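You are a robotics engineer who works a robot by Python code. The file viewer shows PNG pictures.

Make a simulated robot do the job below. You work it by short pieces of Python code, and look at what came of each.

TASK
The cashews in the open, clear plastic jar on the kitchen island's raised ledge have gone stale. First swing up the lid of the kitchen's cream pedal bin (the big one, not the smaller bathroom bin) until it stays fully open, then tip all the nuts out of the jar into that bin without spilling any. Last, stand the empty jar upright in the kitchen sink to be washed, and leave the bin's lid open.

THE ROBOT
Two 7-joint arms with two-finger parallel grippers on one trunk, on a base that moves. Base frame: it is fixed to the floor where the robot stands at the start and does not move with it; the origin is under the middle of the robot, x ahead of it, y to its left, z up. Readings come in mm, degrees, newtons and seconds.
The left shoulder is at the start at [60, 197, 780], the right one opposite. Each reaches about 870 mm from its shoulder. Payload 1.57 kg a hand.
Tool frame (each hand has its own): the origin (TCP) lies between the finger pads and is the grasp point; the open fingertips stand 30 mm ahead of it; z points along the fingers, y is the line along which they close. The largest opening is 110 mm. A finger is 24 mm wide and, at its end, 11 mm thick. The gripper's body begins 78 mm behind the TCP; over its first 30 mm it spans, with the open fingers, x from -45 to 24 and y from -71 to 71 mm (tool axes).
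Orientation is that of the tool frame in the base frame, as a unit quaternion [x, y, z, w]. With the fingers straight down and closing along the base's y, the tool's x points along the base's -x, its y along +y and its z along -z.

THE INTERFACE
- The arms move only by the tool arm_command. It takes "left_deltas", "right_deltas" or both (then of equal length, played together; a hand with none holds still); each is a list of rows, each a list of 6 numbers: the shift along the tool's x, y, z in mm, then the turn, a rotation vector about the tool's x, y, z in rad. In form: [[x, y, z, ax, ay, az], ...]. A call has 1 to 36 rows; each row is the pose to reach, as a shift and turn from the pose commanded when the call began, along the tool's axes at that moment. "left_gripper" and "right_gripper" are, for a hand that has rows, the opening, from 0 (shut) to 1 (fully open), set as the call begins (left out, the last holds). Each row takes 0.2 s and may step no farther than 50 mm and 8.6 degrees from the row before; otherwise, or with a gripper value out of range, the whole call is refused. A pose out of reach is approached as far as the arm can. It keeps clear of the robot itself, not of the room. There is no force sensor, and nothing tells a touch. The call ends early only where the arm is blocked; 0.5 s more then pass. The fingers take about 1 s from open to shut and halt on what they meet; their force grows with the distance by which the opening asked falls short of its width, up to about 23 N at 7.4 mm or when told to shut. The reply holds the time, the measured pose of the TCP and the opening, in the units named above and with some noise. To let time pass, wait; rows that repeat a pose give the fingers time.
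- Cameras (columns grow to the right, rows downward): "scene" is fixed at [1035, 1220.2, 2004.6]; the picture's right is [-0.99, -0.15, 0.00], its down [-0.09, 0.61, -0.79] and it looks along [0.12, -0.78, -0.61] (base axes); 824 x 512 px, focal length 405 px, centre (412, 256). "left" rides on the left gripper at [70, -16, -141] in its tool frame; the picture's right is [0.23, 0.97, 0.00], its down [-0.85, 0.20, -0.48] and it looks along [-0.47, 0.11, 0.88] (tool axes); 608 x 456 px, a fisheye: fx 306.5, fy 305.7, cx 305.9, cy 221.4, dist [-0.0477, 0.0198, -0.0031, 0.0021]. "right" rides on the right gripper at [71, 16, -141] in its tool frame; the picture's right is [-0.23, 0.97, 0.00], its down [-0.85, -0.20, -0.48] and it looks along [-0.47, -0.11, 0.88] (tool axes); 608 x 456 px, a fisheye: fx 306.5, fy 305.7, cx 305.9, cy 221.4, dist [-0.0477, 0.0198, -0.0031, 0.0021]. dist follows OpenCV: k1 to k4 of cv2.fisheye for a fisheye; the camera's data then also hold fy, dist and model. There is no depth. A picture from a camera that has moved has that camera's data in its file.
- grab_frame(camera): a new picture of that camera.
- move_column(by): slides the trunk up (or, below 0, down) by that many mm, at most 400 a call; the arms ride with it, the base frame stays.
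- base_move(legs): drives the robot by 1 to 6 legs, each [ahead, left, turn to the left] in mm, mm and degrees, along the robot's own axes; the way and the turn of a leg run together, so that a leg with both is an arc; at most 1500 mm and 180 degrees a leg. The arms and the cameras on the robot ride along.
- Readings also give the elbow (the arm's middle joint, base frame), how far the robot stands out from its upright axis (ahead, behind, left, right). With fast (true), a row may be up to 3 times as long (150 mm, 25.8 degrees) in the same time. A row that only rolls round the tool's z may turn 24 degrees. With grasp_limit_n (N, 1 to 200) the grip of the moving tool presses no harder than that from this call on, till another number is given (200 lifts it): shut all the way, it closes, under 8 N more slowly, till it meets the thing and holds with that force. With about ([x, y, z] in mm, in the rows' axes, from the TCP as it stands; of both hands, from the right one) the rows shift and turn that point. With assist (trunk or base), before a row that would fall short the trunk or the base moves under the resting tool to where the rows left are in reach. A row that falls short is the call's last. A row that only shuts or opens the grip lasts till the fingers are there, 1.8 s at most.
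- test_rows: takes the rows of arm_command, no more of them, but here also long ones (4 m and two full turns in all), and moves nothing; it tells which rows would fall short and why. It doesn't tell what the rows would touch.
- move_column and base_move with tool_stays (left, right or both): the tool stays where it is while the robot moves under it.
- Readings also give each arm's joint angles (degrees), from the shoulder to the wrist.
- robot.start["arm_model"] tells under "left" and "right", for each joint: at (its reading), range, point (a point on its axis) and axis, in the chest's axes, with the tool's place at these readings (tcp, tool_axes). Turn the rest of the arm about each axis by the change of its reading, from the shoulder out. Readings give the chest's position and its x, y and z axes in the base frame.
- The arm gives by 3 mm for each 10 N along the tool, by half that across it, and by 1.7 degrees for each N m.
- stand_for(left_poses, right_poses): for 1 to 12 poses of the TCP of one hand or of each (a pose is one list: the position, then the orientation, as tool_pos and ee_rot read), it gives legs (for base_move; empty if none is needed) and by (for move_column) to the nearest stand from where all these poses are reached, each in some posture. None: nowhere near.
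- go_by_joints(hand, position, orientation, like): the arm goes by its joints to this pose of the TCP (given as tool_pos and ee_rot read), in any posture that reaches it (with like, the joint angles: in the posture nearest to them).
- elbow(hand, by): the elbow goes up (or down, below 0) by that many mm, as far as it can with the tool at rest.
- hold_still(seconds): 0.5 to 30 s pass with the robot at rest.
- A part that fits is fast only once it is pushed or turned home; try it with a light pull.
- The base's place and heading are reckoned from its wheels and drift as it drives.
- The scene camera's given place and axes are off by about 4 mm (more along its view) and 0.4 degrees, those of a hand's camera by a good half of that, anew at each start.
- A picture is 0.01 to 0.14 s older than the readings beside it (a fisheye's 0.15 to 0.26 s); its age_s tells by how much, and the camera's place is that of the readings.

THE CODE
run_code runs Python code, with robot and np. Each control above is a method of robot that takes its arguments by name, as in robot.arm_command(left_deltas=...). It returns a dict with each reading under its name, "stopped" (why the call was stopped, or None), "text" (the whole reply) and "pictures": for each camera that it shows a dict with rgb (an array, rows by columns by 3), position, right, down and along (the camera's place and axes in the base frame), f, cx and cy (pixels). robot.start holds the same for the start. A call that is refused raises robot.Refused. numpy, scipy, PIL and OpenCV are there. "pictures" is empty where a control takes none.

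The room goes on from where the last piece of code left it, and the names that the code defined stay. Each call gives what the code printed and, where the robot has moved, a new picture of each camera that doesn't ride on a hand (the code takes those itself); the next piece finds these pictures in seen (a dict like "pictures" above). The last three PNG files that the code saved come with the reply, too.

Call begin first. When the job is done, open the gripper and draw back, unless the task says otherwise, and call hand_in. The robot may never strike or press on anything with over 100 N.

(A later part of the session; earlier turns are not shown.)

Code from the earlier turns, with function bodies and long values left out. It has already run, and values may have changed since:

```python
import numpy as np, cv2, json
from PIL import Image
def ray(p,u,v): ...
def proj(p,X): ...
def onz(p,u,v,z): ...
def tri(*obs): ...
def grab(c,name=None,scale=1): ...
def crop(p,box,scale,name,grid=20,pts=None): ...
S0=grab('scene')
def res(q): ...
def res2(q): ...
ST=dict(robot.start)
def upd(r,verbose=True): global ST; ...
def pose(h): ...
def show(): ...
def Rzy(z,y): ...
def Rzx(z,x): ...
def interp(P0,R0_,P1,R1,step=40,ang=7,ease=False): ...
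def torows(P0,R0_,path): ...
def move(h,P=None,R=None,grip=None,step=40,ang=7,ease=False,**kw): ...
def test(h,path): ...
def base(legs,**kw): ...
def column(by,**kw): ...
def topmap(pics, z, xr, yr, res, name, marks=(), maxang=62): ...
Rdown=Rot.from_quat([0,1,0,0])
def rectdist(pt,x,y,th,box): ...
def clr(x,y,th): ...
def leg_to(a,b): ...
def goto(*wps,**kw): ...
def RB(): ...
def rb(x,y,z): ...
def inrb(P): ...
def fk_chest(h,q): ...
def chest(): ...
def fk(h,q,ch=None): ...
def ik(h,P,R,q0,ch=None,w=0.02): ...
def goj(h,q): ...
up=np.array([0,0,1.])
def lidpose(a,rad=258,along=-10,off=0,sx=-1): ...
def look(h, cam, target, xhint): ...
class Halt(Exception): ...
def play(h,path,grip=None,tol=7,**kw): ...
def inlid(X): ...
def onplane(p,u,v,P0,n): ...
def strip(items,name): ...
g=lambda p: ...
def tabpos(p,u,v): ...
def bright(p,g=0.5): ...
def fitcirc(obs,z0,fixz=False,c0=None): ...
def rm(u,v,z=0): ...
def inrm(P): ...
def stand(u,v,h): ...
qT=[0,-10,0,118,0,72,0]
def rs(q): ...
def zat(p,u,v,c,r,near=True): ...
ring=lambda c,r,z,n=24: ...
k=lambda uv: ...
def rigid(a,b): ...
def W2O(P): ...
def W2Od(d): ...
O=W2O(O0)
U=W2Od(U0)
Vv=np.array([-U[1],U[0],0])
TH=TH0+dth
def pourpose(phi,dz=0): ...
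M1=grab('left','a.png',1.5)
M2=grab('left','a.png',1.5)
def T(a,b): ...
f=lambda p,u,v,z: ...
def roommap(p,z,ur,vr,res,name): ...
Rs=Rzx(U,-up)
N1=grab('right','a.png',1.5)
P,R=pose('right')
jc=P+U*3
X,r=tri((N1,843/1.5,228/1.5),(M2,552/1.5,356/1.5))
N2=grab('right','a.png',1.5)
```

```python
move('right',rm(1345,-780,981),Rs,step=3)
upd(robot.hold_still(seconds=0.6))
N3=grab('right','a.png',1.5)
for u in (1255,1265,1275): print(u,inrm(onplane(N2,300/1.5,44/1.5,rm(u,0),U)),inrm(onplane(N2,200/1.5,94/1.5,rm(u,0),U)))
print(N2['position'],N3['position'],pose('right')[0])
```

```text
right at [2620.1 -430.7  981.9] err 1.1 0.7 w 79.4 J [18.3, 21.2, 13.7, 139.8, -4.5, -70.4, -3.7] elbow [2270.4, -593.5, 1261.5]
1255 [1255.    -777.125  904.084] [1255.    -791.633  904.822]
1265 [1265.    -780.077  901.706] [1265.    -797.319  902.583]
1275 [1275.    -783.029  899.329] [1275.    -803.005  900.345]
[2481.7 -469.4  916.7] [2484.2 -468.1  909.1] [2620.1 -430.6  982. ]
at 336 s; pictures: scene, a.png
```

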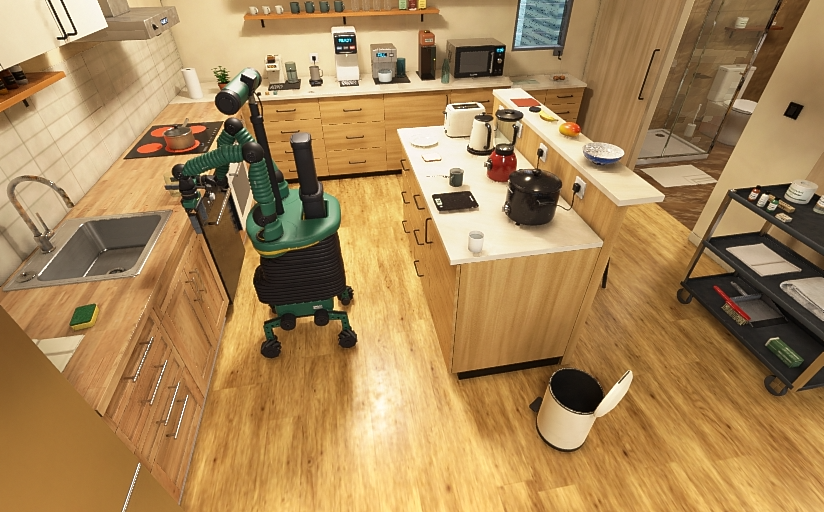

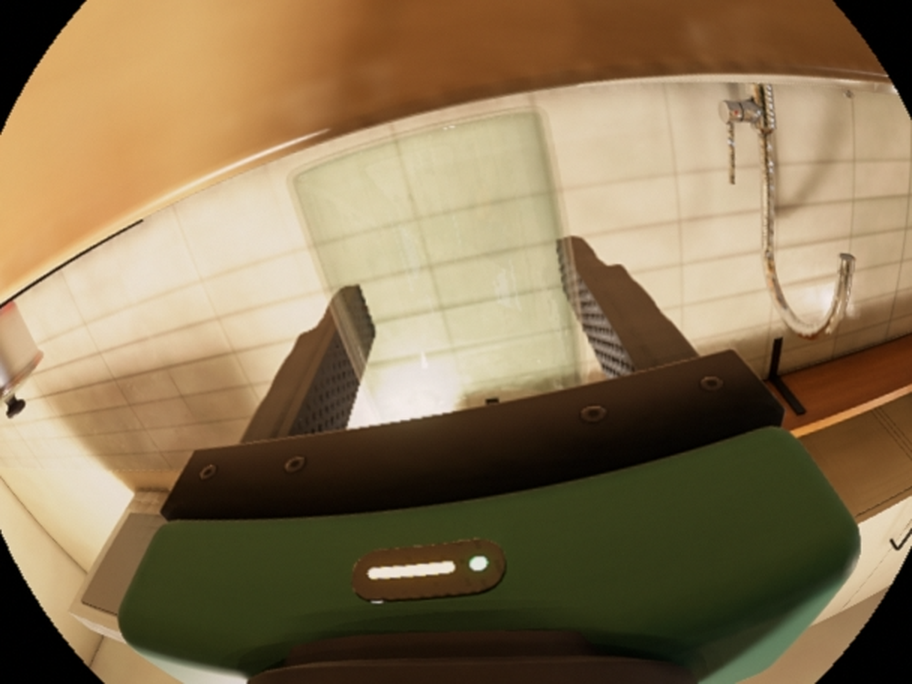

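```python
move('right',rm(1345,-780,975.5),Rs,step=2)
upd(robot.hold_still(seconds=0.6))
N4=grab('right','a.png',1.2);Pset=pose('right')[0];print(Pset,pose('right')[1].apply([0,0,1]))
upd(robot.arm_command(right_deltas=[[0]*6]*3,right_gripper=0.82))
upd(robot.arm_command(right_deltas=[[0]*6]*3,right_gripper=1.0))
upd(robot.hold_still(seconds=0.6))
N5=grab('right','b.png',1.2);print(ST['right_gripper_width'])
```

```text
right at [2622.2 -428.8  977. ] err 2.6 0.3 w 79.4 J [18.5, 22.4, 13.5, 139.4, -5.5, -71.1, -3.3] elbow [2274.8, -593.4, 1257.4]
[2622.2 -428.8  977. ] [0.919 0.395 0.004]
109.9
at 341 s; pictures: scene, a.png, b.png
```

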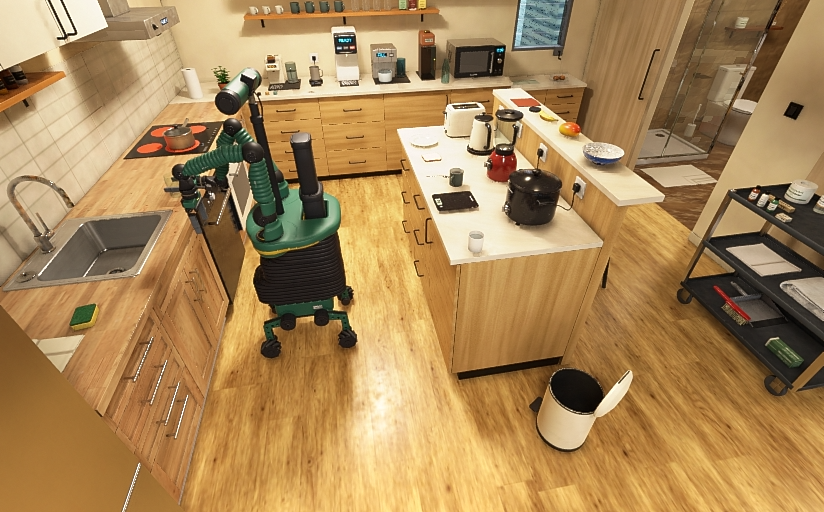

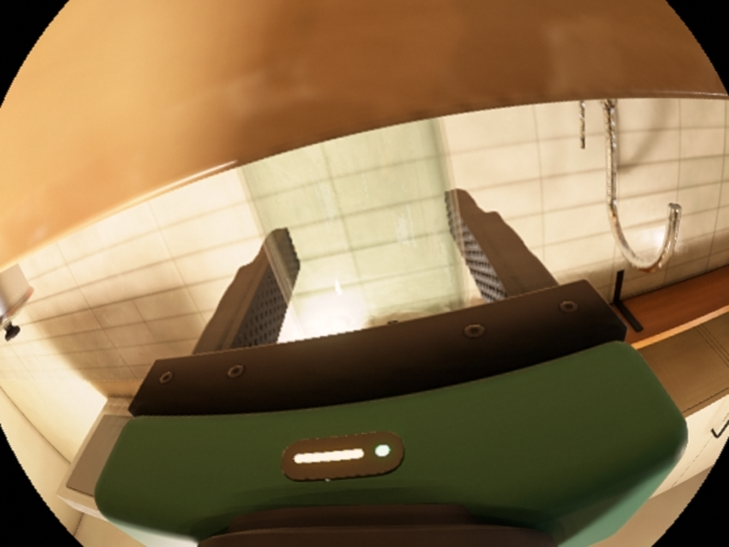

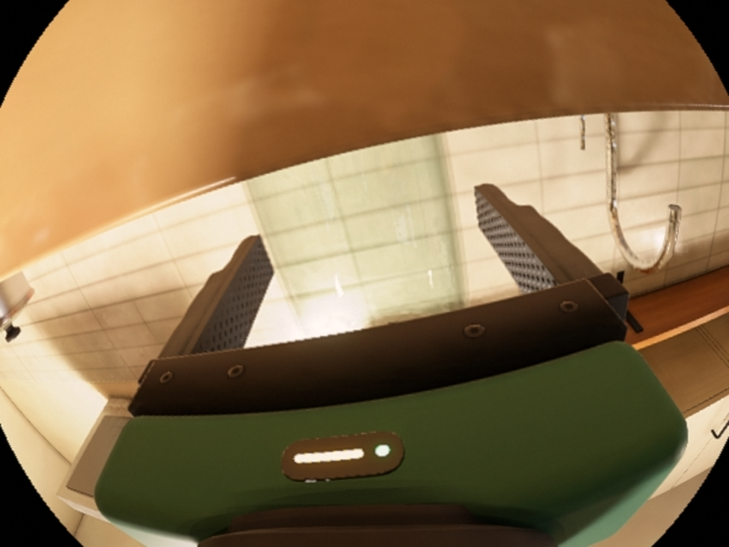

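```python
P,R=pose('right');JP=np.r_[(P+U*3)[:2],0];ZC=910.
move('right',P+up*30-U*5,Rs,step=8)
move('right',P+up*110-U*10,Rs,step=20)
column(160)
Rv=Rzx(-up,-U)
q,e=ik('right',JP+up*1200-U*60,Rv,[0,20,0,70,0,90,0]);print(q,e)
print(ik('right',JP+up*995,Rv,q))
q0=np.array(ST['right_joint angles'])
print([inrm(fk('right',q0+(q-q0)*t)[0]).round() for t in np.linspace(0,1,6)])
goj('right',q)
upd(robot.hold_still(seconds=0.6))
N6=grab('right','a.png',1.5)
```

```text
right at [2617.3 -430.1 1005.1] err 0.8 0.2 w 109.9 J [18.5, 15.7, 14.0, 140.3, -4.2, -65.5, -2.0] elbow [2244.1, -594.4, 1271.6]
right at [2611.4 -432.6 1084.3] err 1.2 0.2 w 109.9 J [19.6, 0.6, 13.6, 137.7, -7.1, -48.5, 4.6] elbow [2167.7, -602.5, 1294.0]
chest [1996.0, -458.5, 1140.9] [-638.0, 352.0]
[ 3.008 24.064 -0.985 66.607  0.385 89.34  -2.993] 0.0011452739132817539
(array([ 2.846, 42.695, -0.816, 74.187,  0.602, 63.131, -2.8  ]), np.float64(0.003952819767377568))
[array([1333., -781., 1245.]), array([1378., -797., 1208.]), array([1392., -805., 1180.]), array([1378., -804., 1167.]), array([1342., -795., 1173.]), array([1290., -779., 1200.])]
right [2568.3 -450.9 1199.6] [4.0, 23.5, 0.5, 67.3, -0.2, 89.2, -2.8]
at 350 s; pictures: scene, a.png
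```

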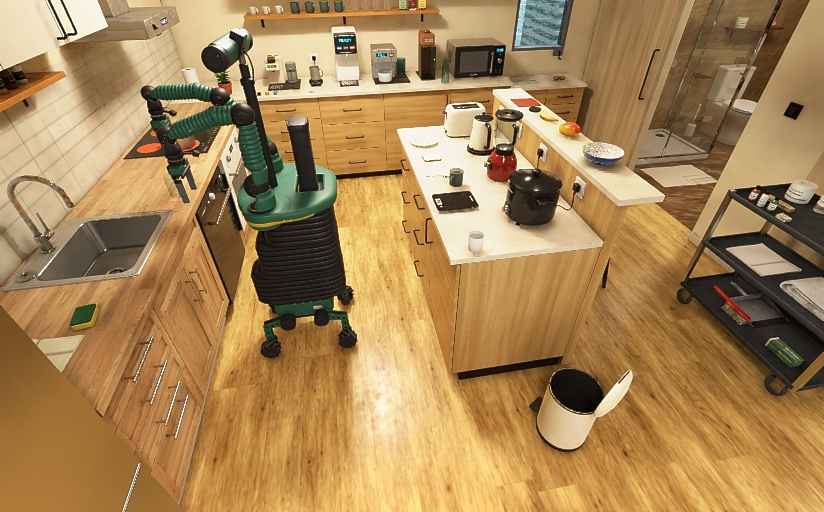

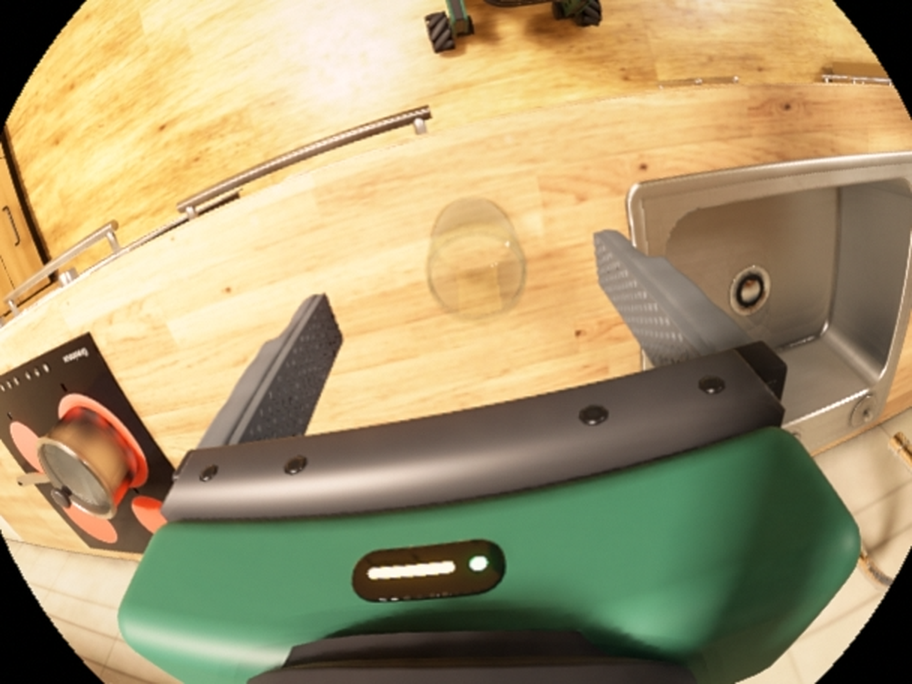

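```python
move('right',JP+up*1090,Rv,step=20)
upd(robot.hold_still(seconds=0.6))
N7=grab('right')
crop(N7,(200,40,440,260),4,'a.png',pts=np.r_[ring(JP,40,ZC+2),ring(JP,40,ZC+103),ring(JP,34.5,ZC+120)])
print('counter edge',inrm(onz(N6,500/1.5,113/1.5,910)),inrm(onz(N6,700/1.5,88/1.5,910)),inrm(onz(N6,250/1.5,193/1.5,910)))
print('handles',inrm(onz(N6,429/1.5,112/1.5,800)),inrm(onz(N6,700/1.5,81/1.5,750)))
```

```text
right at [2624.7 -427.8 1088.3] err 1.7 0.3 w 109.9 J [3.7, 37.1, 0.3, 65.7, -0.3, 77.0, -2.1] elbow [2331.9, -539.0, 1366.8]
counter edge [1233.831 -726.688  910.   ] [1230.815 -518.117  910.   ] [1243.327 -985.231  910.   ]
handles [1218.448 -796.844  800.   ] [1224.716 -425.886  750.   ]
at 353 s; pictures: scene, a.png
```

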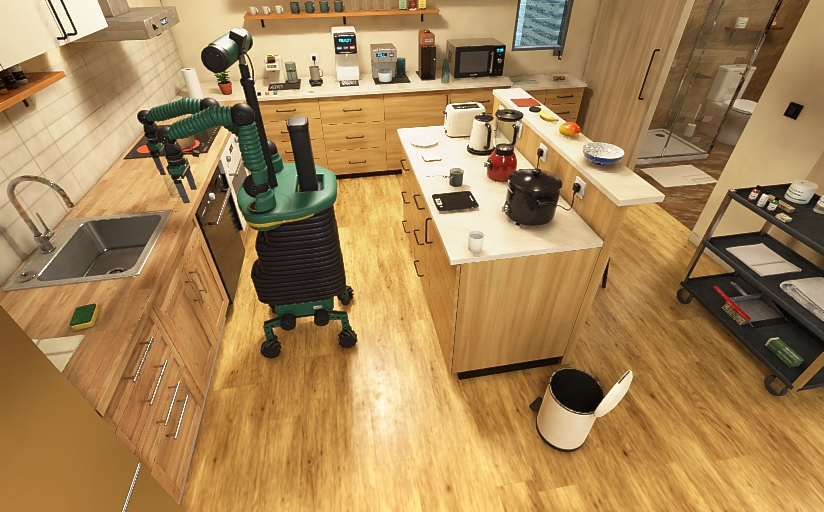

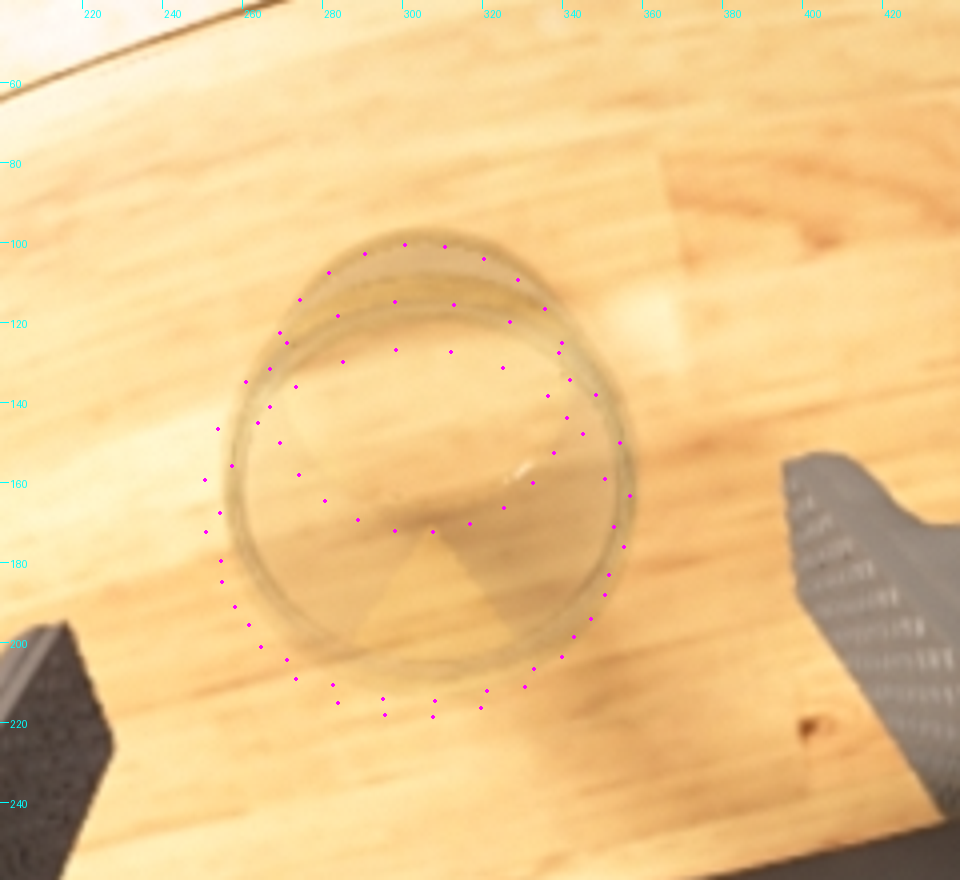

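```python
JP2=JP-U*4.5
move('right',JP2+up*1075,Rv,step=8)
move('right',JP2+up*992,Rv,step=12)
upd(robot.arm_command(right_deltas=[[0]*6]*3,right_gripper=0.0,grasp_limit_n=14))
upd(robot.hold_still(seconds=0.5))
Pg,Rg2=pose('right');HJ=Pg[2]-ZC;print(ST['right_gripper_width'],Pg,HJ)
N8=grab('right','a.png',1.2)
move('right',JP2+up*1060,Rv,step=12)
N9=grab('right','b.png',1.2)
```

```text
right at [2621.1 -429.6 1075.9] err 1.1 0.0 w 109.9 J [3.7, 36.7, 0.4, 68.8, -0.3, 74.3, -2.6] elbow [2332.1, -540.1, 1369.6]
right at [2619.1 -428.3  992.3] err 1.7 0.2 w 109.9 J [3.6, 41.1, 0.4, 77.2, -0.3, 61.5, -2.4] elbow [2343.2, -533.2, 1351.5]
79.7 [2618.  -428.5  992.8] 82.79999999999995
right at [2623.5 -429.4 1060.7] err 3.2 0.4 w 79.7 J [3.7, 37.4, 0.4, 70.6, -0.3, 71.7, -2.6] elbow [2335.0, -538.0, 1366.9]
at 360 s; pictures: scene, a.png, b.png
```

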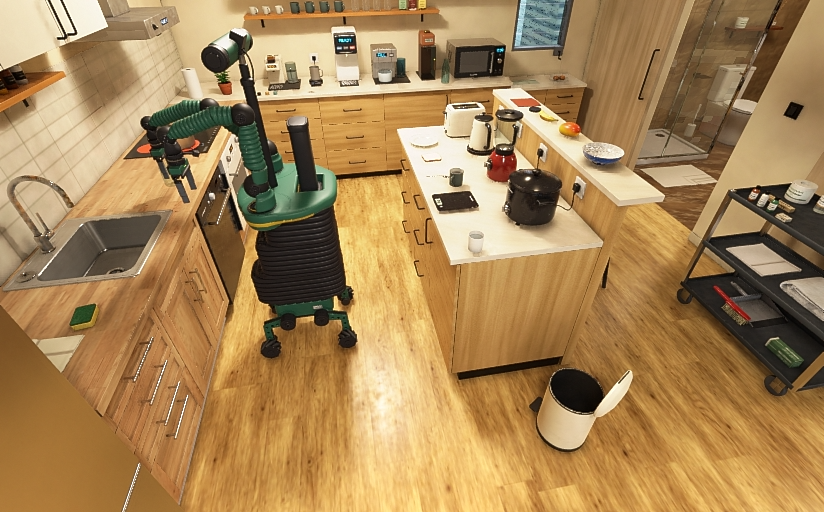

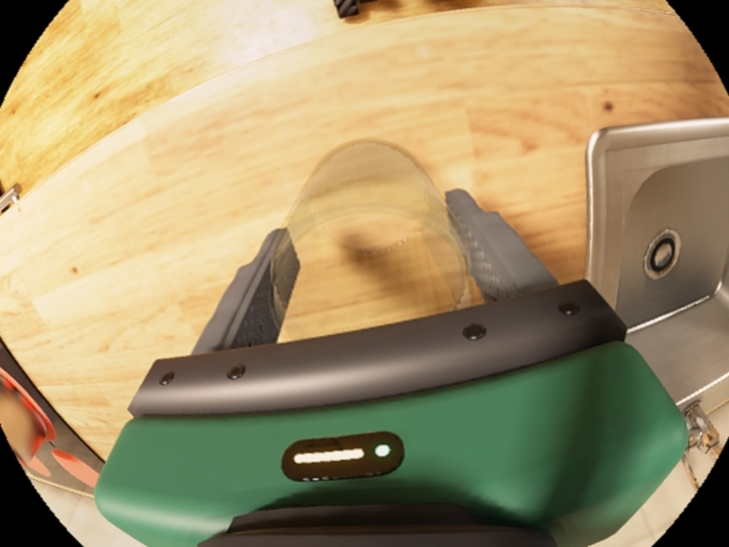

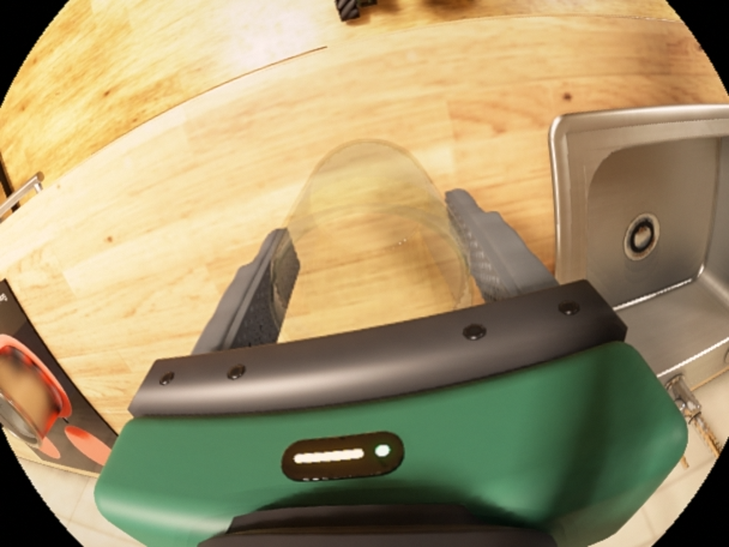

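```python
goto(stand(865,-340,1))
print(inrm(ST['robot x, y, heading'][:2]),ST['robot x, y, heading'][2]-TH,inrm(pose('right')[0]))
move('right',rm(1440,-620,1060),Rv,step=20)
upd(robot.hold_still(seconds=0.8))
Q1=grab('right','a.png',1.5)
move('right',rm(1450,-480,1030),Rv,step=20)
upd(robot.hold_still(seconds=0.8))
Q2=grab('right','b.png',1.5)
```

```text
base [2004.5, -209.0, 24.2] out [629.0, 318.0, 303.0, 284.0]
[ 865.589 -334.386    0.   ] 1.04326935118603 [1452.334 -552.386 1063.   ]
right at [2646.4 -252.3 1058.5] err 6.9 0.5 w 79.7 J [11.0, 36.4, -0.4, 72.6, 0.6, 70.8, -10.7] elbow [2348.3, -324.0, 1371.3]
right at [2600.1 -110.5 1027.2] err 3.9 0.3 w 79.7 J [-4.3, 39.8, 1.2, 72.6, -0.7, 67.5, 6.3] elbow [2338.9, -261.4, 1358.3]
at 367 s; pictures: scene, a.png, b.png
```

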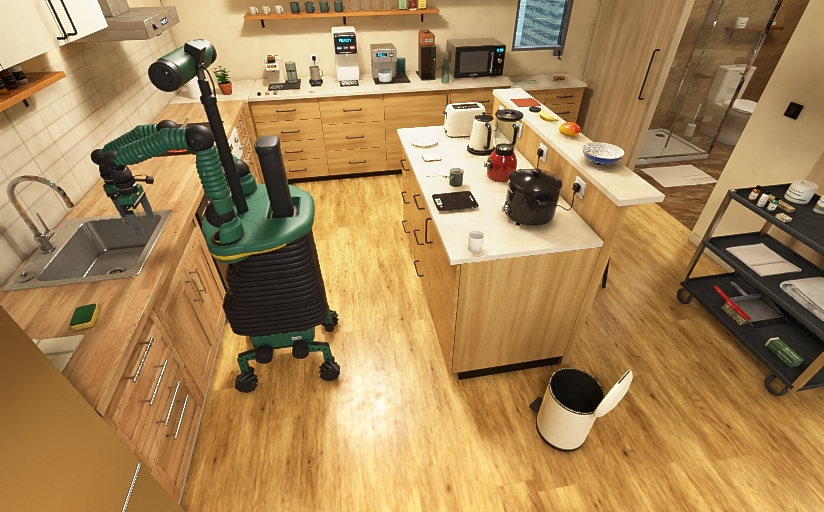

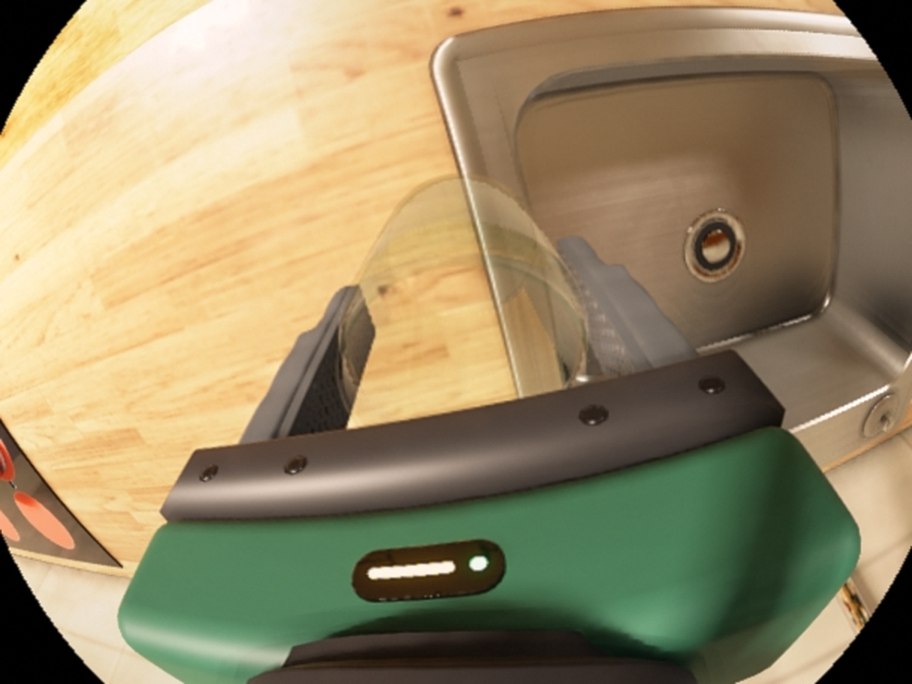

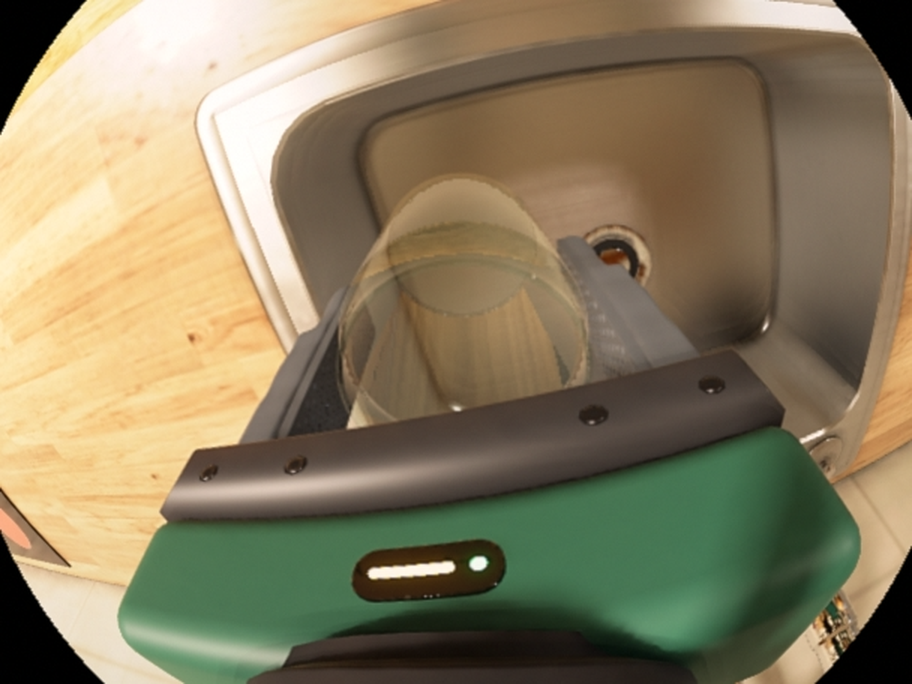

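```python
move('right',rm(1470,-485,930),Rv,step=15)
upd(robot.hold_still(seconds=0.8))
Q3=grab('right','a.png',1.5)
crop(Q1,(440,125,515,200),9,'b.png',grid=10)
u,v=proj(Q3,rm(1577,-348,730));u,v=int(u),int(v)
crop(Q3,(u-50,v-50,u+50,v+50),7,'c.png',grid=10)
```

```text
right at [2618.6 -110.3  931.4] err 1.7 0.5 w 79.7 J [-4.0, 50.5, 0.8, 71.8, -1.1, 57.8, 5.9] elbow [2371.8, -245.3, 1312.3]
at 370 s; pictures: scene, a.png, b.png, c.png
```

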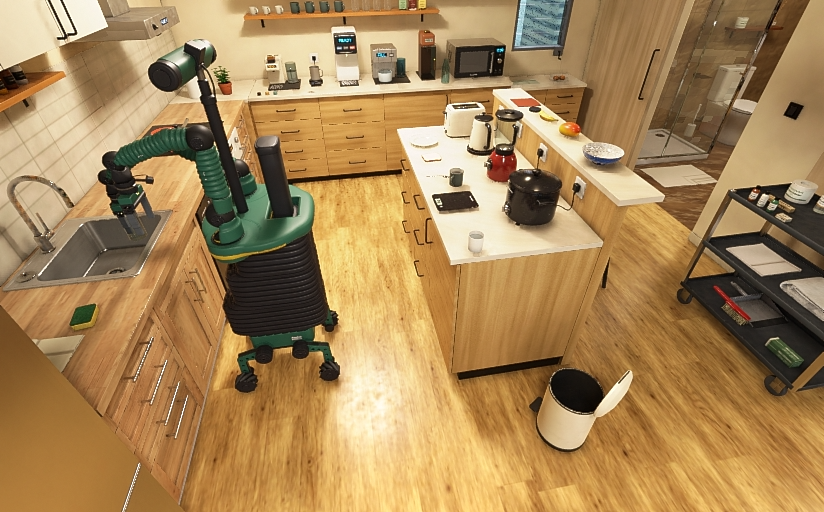

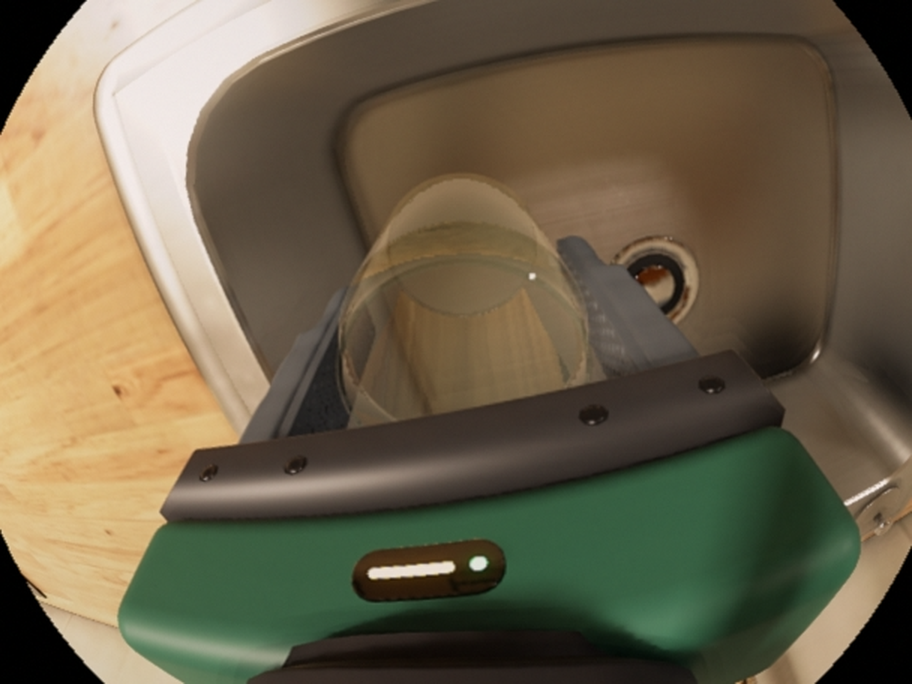

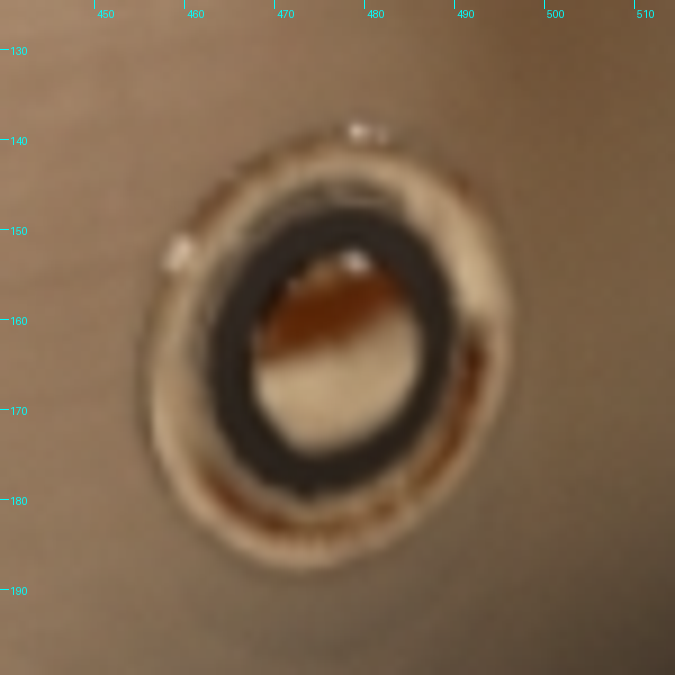

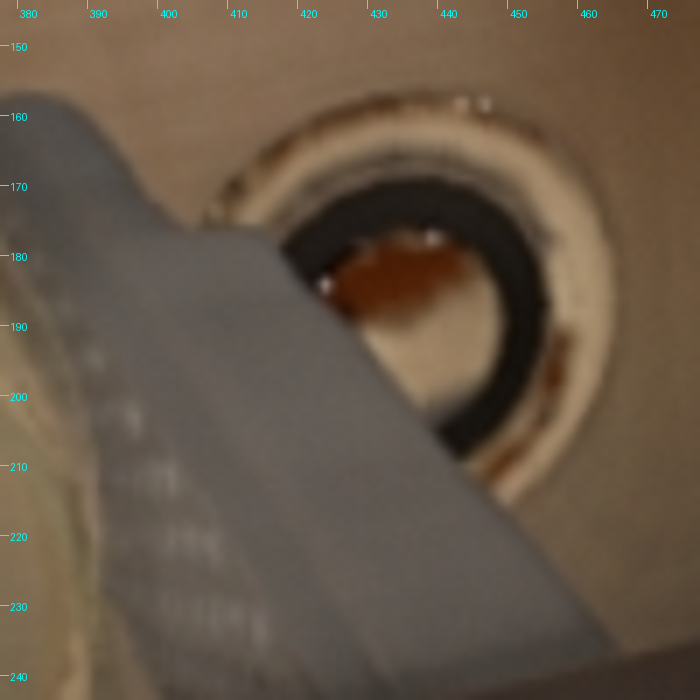

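```python
r1=(Q1,[(455.5,168),(478,139),(496.5,160),(473,187.5),(462,147),(491,145),(489,179),(460,181)])
r3=(Q3,[(437,156.5),(465.5,187),(450,215),(415,165),(456,164),(462,202)])
print(fitcirc([r1,r3],730))
for nm,o in dict(Q13=[(Q1,476,163.5),(Q3,435.5,188.5)],N6Q3=[(N6,749.5/1.5,290.5/1.5),(Q3,435.5,188.5)],N6N8=[(N6,749.5/1.5,290.5/1.5),(N8,662/1.2,255/1.2)],N8Q3=[(N8,662/1.2,255/1.2),(Q3,435.5,188.5)],N9Q3=[(N9,642/1.2,237/1.2),(Q3,435.5,188.5)],Q12=[(Q1,476,163.5),(Q2,617/1.5,259/1.5)]).items():
    X,r=tri(*o);print(nm,inrm(X),r)
f=lambda p,u,v,z:inrm(onz(p,u/1.5,v/1.5,z)).round()
print('floor edge',f(Q3,345,170,735),f(Q3,368,240,735),f(Q3,450,68,735),f(Q3,650,40,735),f(Q3,835,200,735))
print('rim',f(Q3,190,180,912),f(Q3,240,320,912),f(Q3,300,35,912),f(Q3,420,3,912))
```

```text
(array([2657.887,   68.552,   47.092,  725.132]), array([-0.6,  0.2, -0.2,  0.1,  0.9, -0.5, -1.2, -0.3, -0.1,  0.3,  0.3,
        0.4, -1. ,  1.7]))
Q13 [1581.237 -328.552  708.68 ] [0.5, 0.5]
N6Q3 [1572.87  -336.525  728.682] [1.9, 1.9]
N6N8 [1570.559 -342.962  737.72 ] [0.8, 0.8]
N8Q3 [1571.264 -338.79   733.62 ] [2.8, 2.8]
N9Q3 [1569.576 -341.941  741.874] [5.0, 5.0]
Q12 [1582.173 -323.571  699.523] [3.2, 3.2]
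floor edge [1424. -561.  735.] [1483. -560.  735.] [1369. -468.  735.] [1367. -315.  735.] [1516. -122.  735.]
rim [1393. -575.  912.] [1457. -577.  912.] [1357. -514.  912.] [1359. -471.  912.]
at 370 s; pictures: none, as the robot has not moved
```

```python
move('right',rm(1475,-467,860),Rv,step=15,grip=0.0,grasp_limit_n=6)
move('right',rm(1475,-467,830),Rv,step=6)
upd(robot.hold_still(seconds=0.6))
Z=[grab('right')];print(pose('right')[0],ST['right_gripper_width'],pose('right')[1].apply([0,0,1]))
def shift(a,b,box):
    x0,y0,x1,y1=box;w=np.eye(2,3,dtype=np.float32)
    try:
        cc,w=cv2.findTransformECC(g(a)[y0:y1,x0:x1],g(b)[y0:y1,x0:x1],w,cv2.MOTION_TRANSLATION,(3,100,1e-6),None,3);return round(cc,2),w[:,2].round(2)
    except Exception as ex: return None
for i in range(4):
    upd(robot.arm_command(right_deltas=[[0,0,1.5,0,0,0],[0,0,3,0,0,0]]))
    upd(robot.hold_still(seconds=0.5))
    Z.append(grab('right'));print(i,pose('right')[0],ST['right_gripper_width'],shift(Z[0],Z[-1],(270,105,345,135)))
strip([(p,(210,90,410,290),3) for p in (Z[0],Z[-1])],'a.png')
Image.fromarray(Z[-1]['rgb']).resize((912,684),Image.LANCZOS).save('b.png')
```

```text
right at [2617.9  -91.2  861.3] err 1.6 0.1 w 79.7 J [-5.7, 58.9, 0.9, 69.6, -0.9, 51.2, 7.5] elbow [2385.7, -226.3, 1273.1]
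right at [2615.1  -91.   830.6] err 2.0 0.1 w 79.7 J [-5.8, 62.6, 0.8, 68.8, -1.0, 48.3, 7.6] elbow [2392.4, -222.1, 1252.4]
[2615.   -91.1  831. ] 79.7 [ 0.002  0.    -1.   ]
0 [2614.9  -91.   827.2] 79.7 (1.0, array([-0.09,  0.01], dtype=float32))
1 [2617.5  -90.7  824.8] 79.7 (1.0, array([-0.08,  0.01], dtype=float32))
2 [2616.4  -89.8  823.3] 79.8 (0.92, array([-0.23, -0.45], dtype=float32))
3 [2616.5  -89.6  823. ] 79.5 (0.99, array([-0.26, -0.68], dtype=float32))
at 378 s; pictures: scene, a.png, b.png
```

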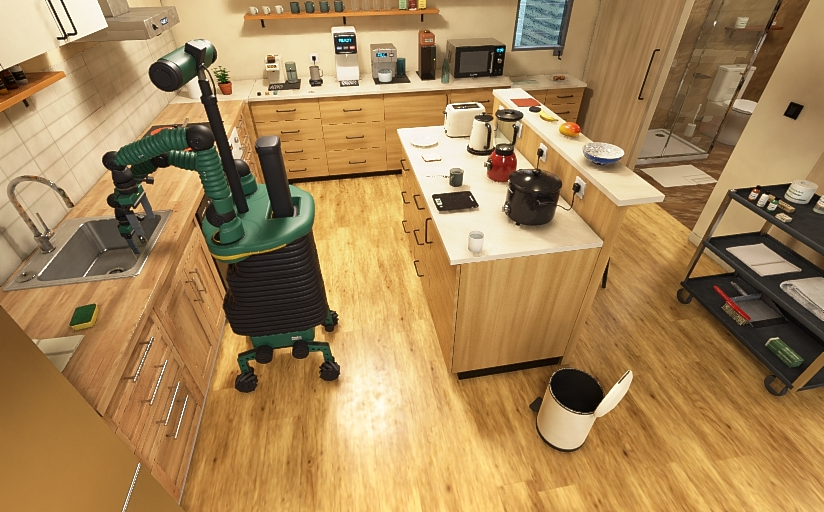

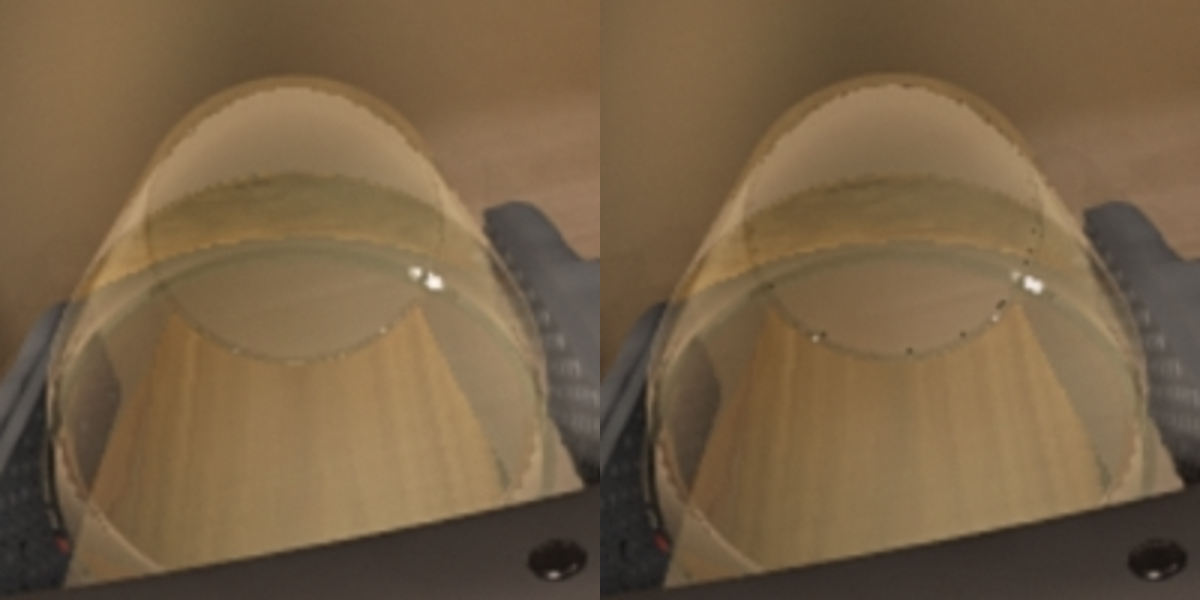

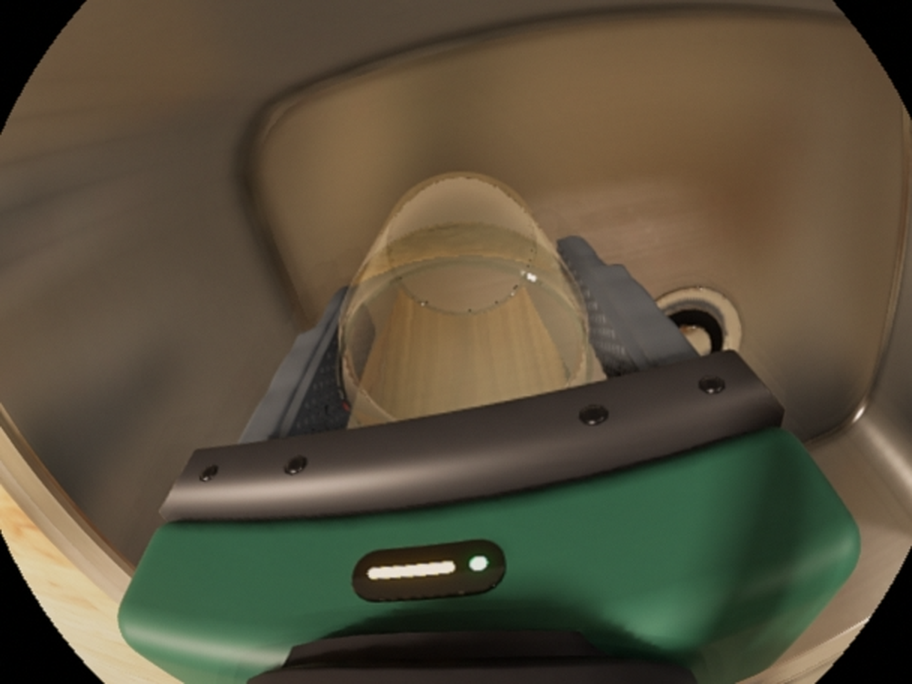

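```python
upd(robot.arm_command(right_deltas=[[0,0,-1.5,0,0,0],[0,0,-3,0,0,0]]))
print(pose('right')[0])
upd(robot.arm_command(right_deltas=[[0]*6]*3,right_gripper=0.82))
upd(robot.arm_command(right_deltas=[[0]*6]*3,right_gripper=1.0))
upd(robot.hold_still(seconds=0.6))
grab('right','a.png',1.2);P,R=pose('right');print(P,ST['right_gripper_width']);JS=P.copy()
move('right',P+up*90,Rv,step=12)
move('right',P+up*200-U*30,Rv,step=20)
upd(robot.hold_still(seconds=1.0))
Y1=grab('right','b.png',1.5)
crop(Y1,(200,40,440,260),4,'c.png',pts=np.r_[ring(JS,40,742),ring(JS,34.5,860)])
```

```text
[2616.4  -89.6  823. ]
[2615.7  -90.1  822.2] 109.5
right at [2614.7  -91.1  910.3] err 2.4 0.3 w 109.5 J [-5.6, 53.4, 0.9, 70.4, -0.6, 56.1, 7.8] elbow [2375.5, -234.7, 1297.4]
right at [2590.6 -102.9 1023.3] err 2.9 0.4 w 109.5 J [-5.7, 38.9, 1.1, 75.2, -0.5, 65.6, 7.5] elbow [2331.8, -256.5, 1361.5]
at 386 s; pictures: scene, a.png, b.png, c.png
```

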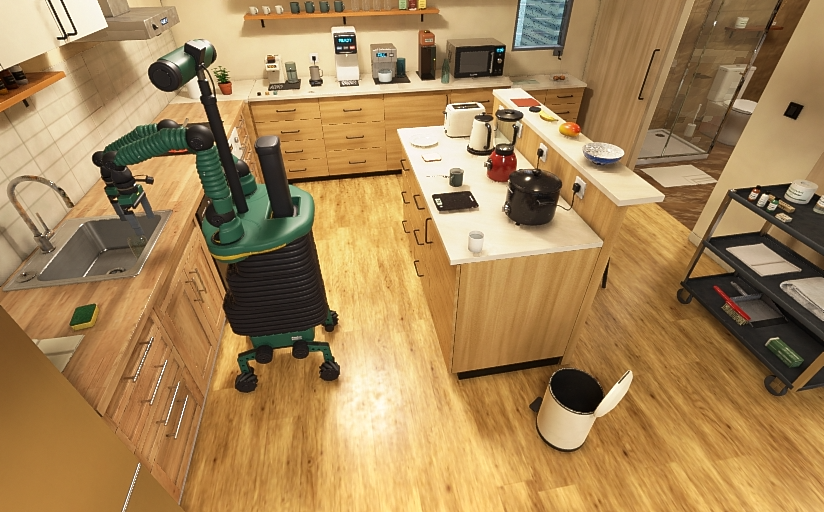

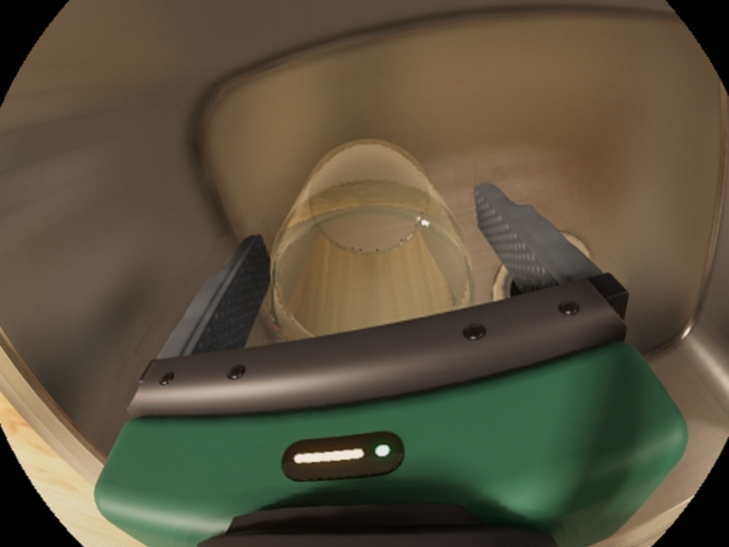

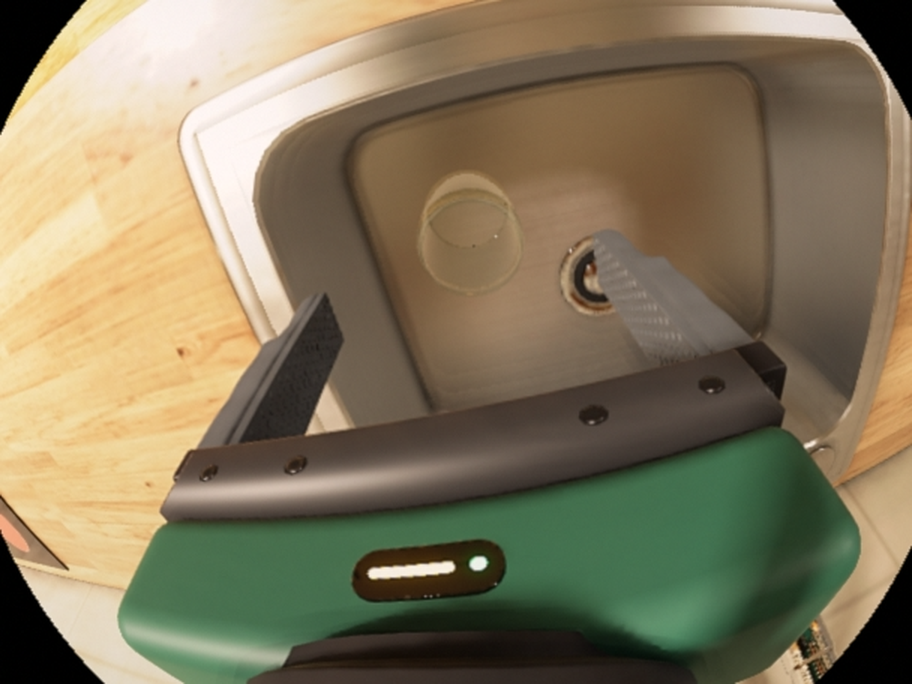

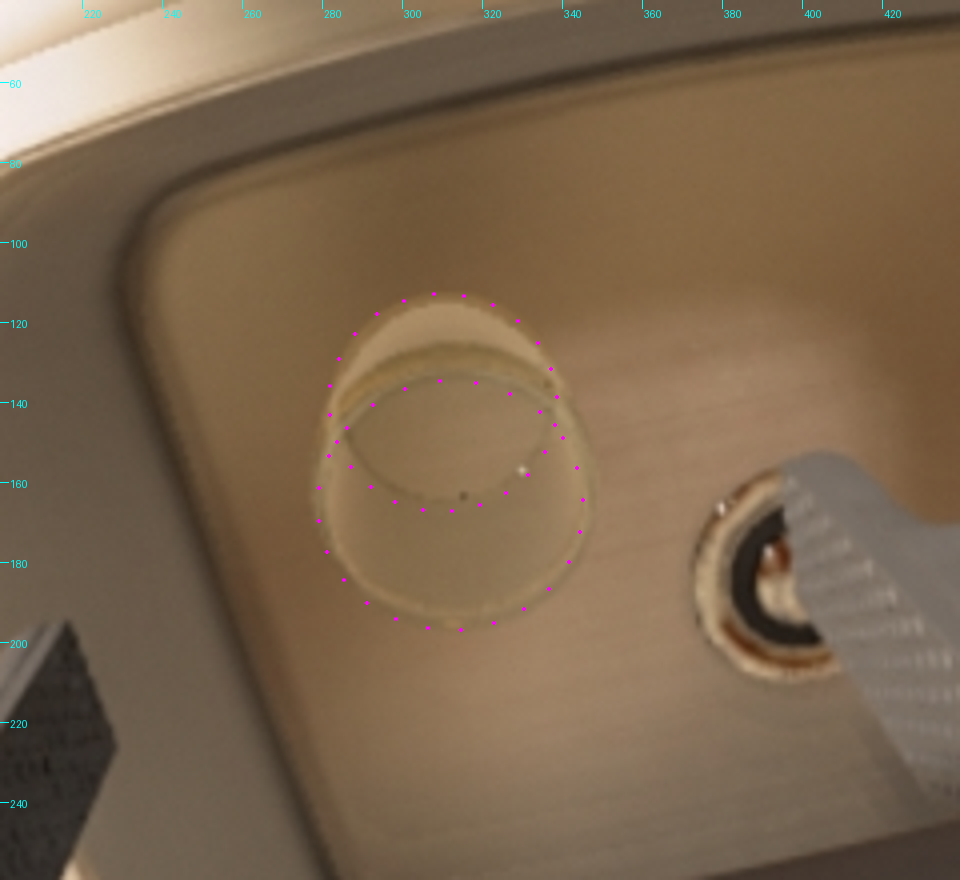

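```python
move('right',rb(420,-197,1170),RB()*Rdown,step=25)
base([[-220,0,0]])
upd(robot.hold_still(seconds=3))
S9=grab('scene')
strip([(S9,(0,165,200,300),3.6),(S9,(520,345,660,470),4)],'a.png')
d=np.abs(cv2.GaussianBlur(g(S9),(0,0),1)-cv2.GaussianBlur(g(S0),(0,0),1))
Image.fromarray(np.clip(d*4,0,255).astype(np.uint8)).resize((1236,768)).save('b.png')
show()
```

```text
right at [2466.2 -215.1 1171.9] err 3.3 0.6 w 109.5 J [-1.5, 2.4, -0.3, 100.6, -0.1, 76.7, 1.4] elbow [2185.6, -349.6, 1449.2]
base [1804.2, -301.4, 24.5] out [463.0, 322.0, 301.0, 287.0]
t 393.7
left_tool_pos [2038.6   21.4 1148.6]
left_ee_rot [-0.211  0.978  0.001 -0.001]
left_gripper_width 110.0
left_joint angles [  0.9 -10.1   0.6 117.9   0.   72.3  -0.3]
left_elbow [1759.8 -105.2 1454.6]
right_tool_pos [2264.4 -302.1 1170.5]
right_ee_rot [-0.214  0.977  0.    -0.001]
right_gripper_width 109.5
right_joint angles [ -1.5   2.6  -0.3 100.4  -0.1  77.1   1. ]
right_elbow [1985.2 -437.  1451.5]
trunk travel left (down, up) [-637.  353.]
robot x, y, heading [1804.1 -301.4   24.5]
stands out [465. 322. 301. 287.]
chest position [1805.1 -302.8 1141.3]
at 394 s; pictures: scene, a.png, b.png
```

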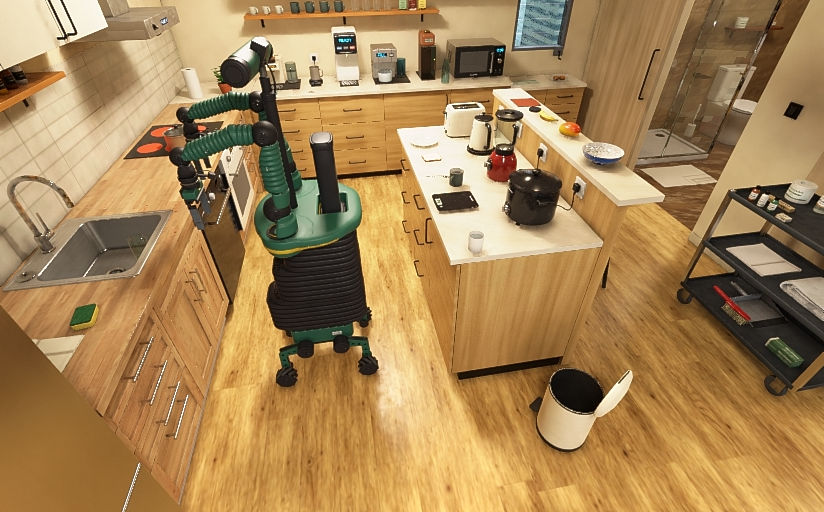

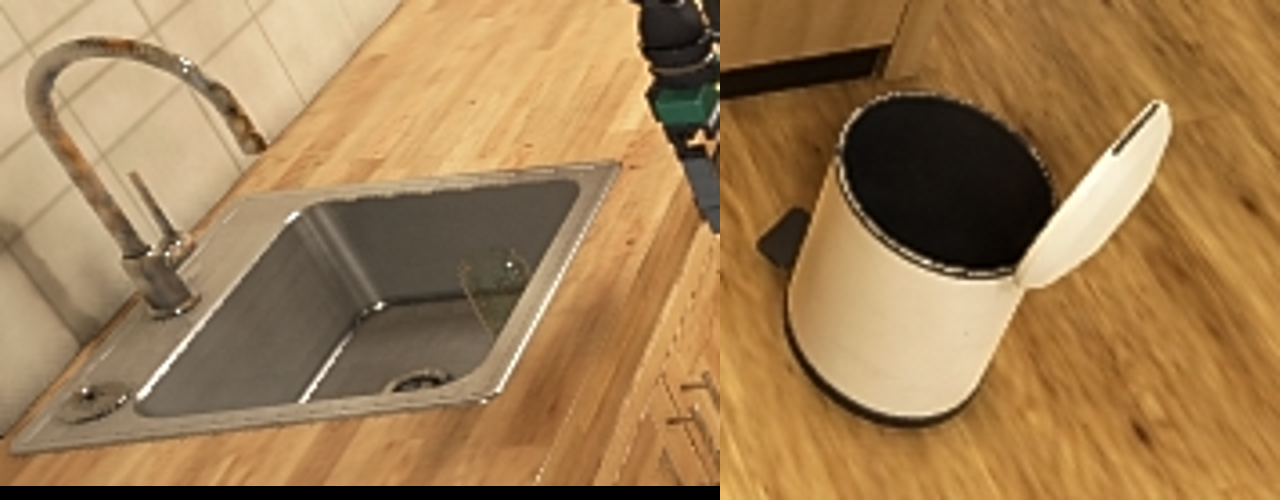

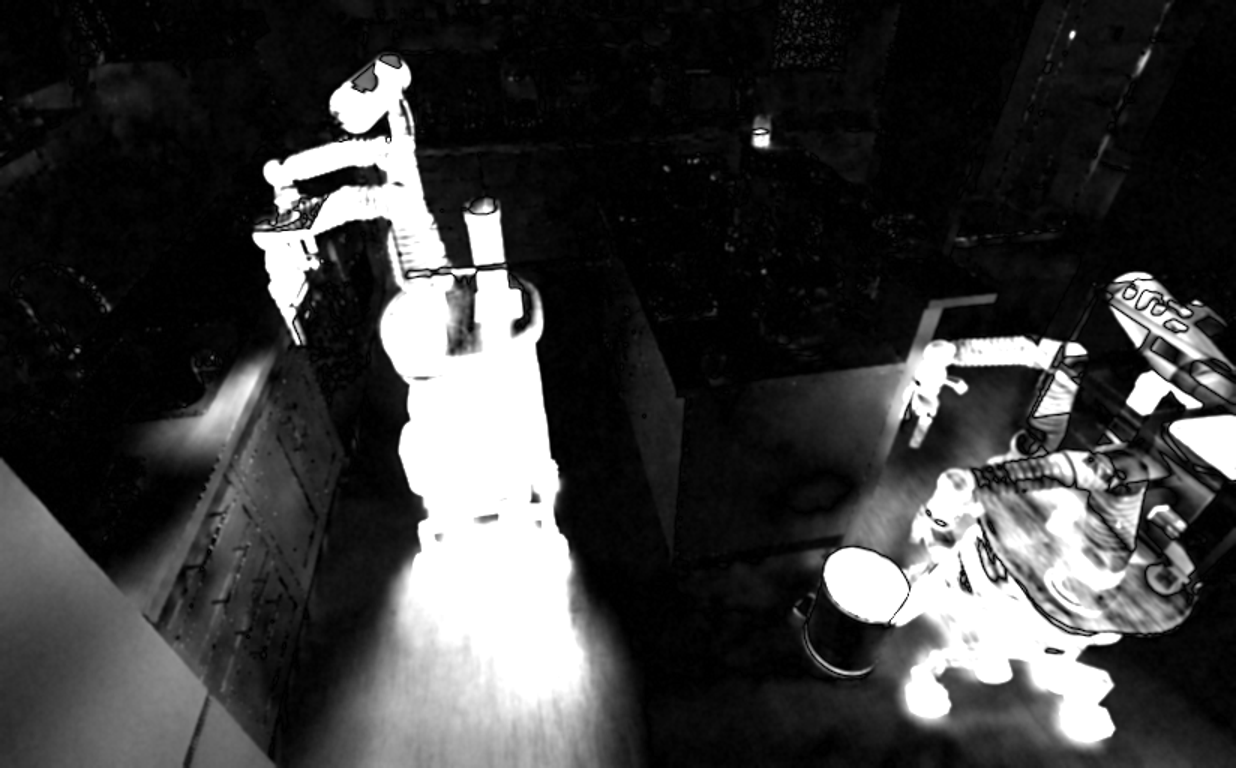

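Request:
hand_in()

```text
Handed in.
```

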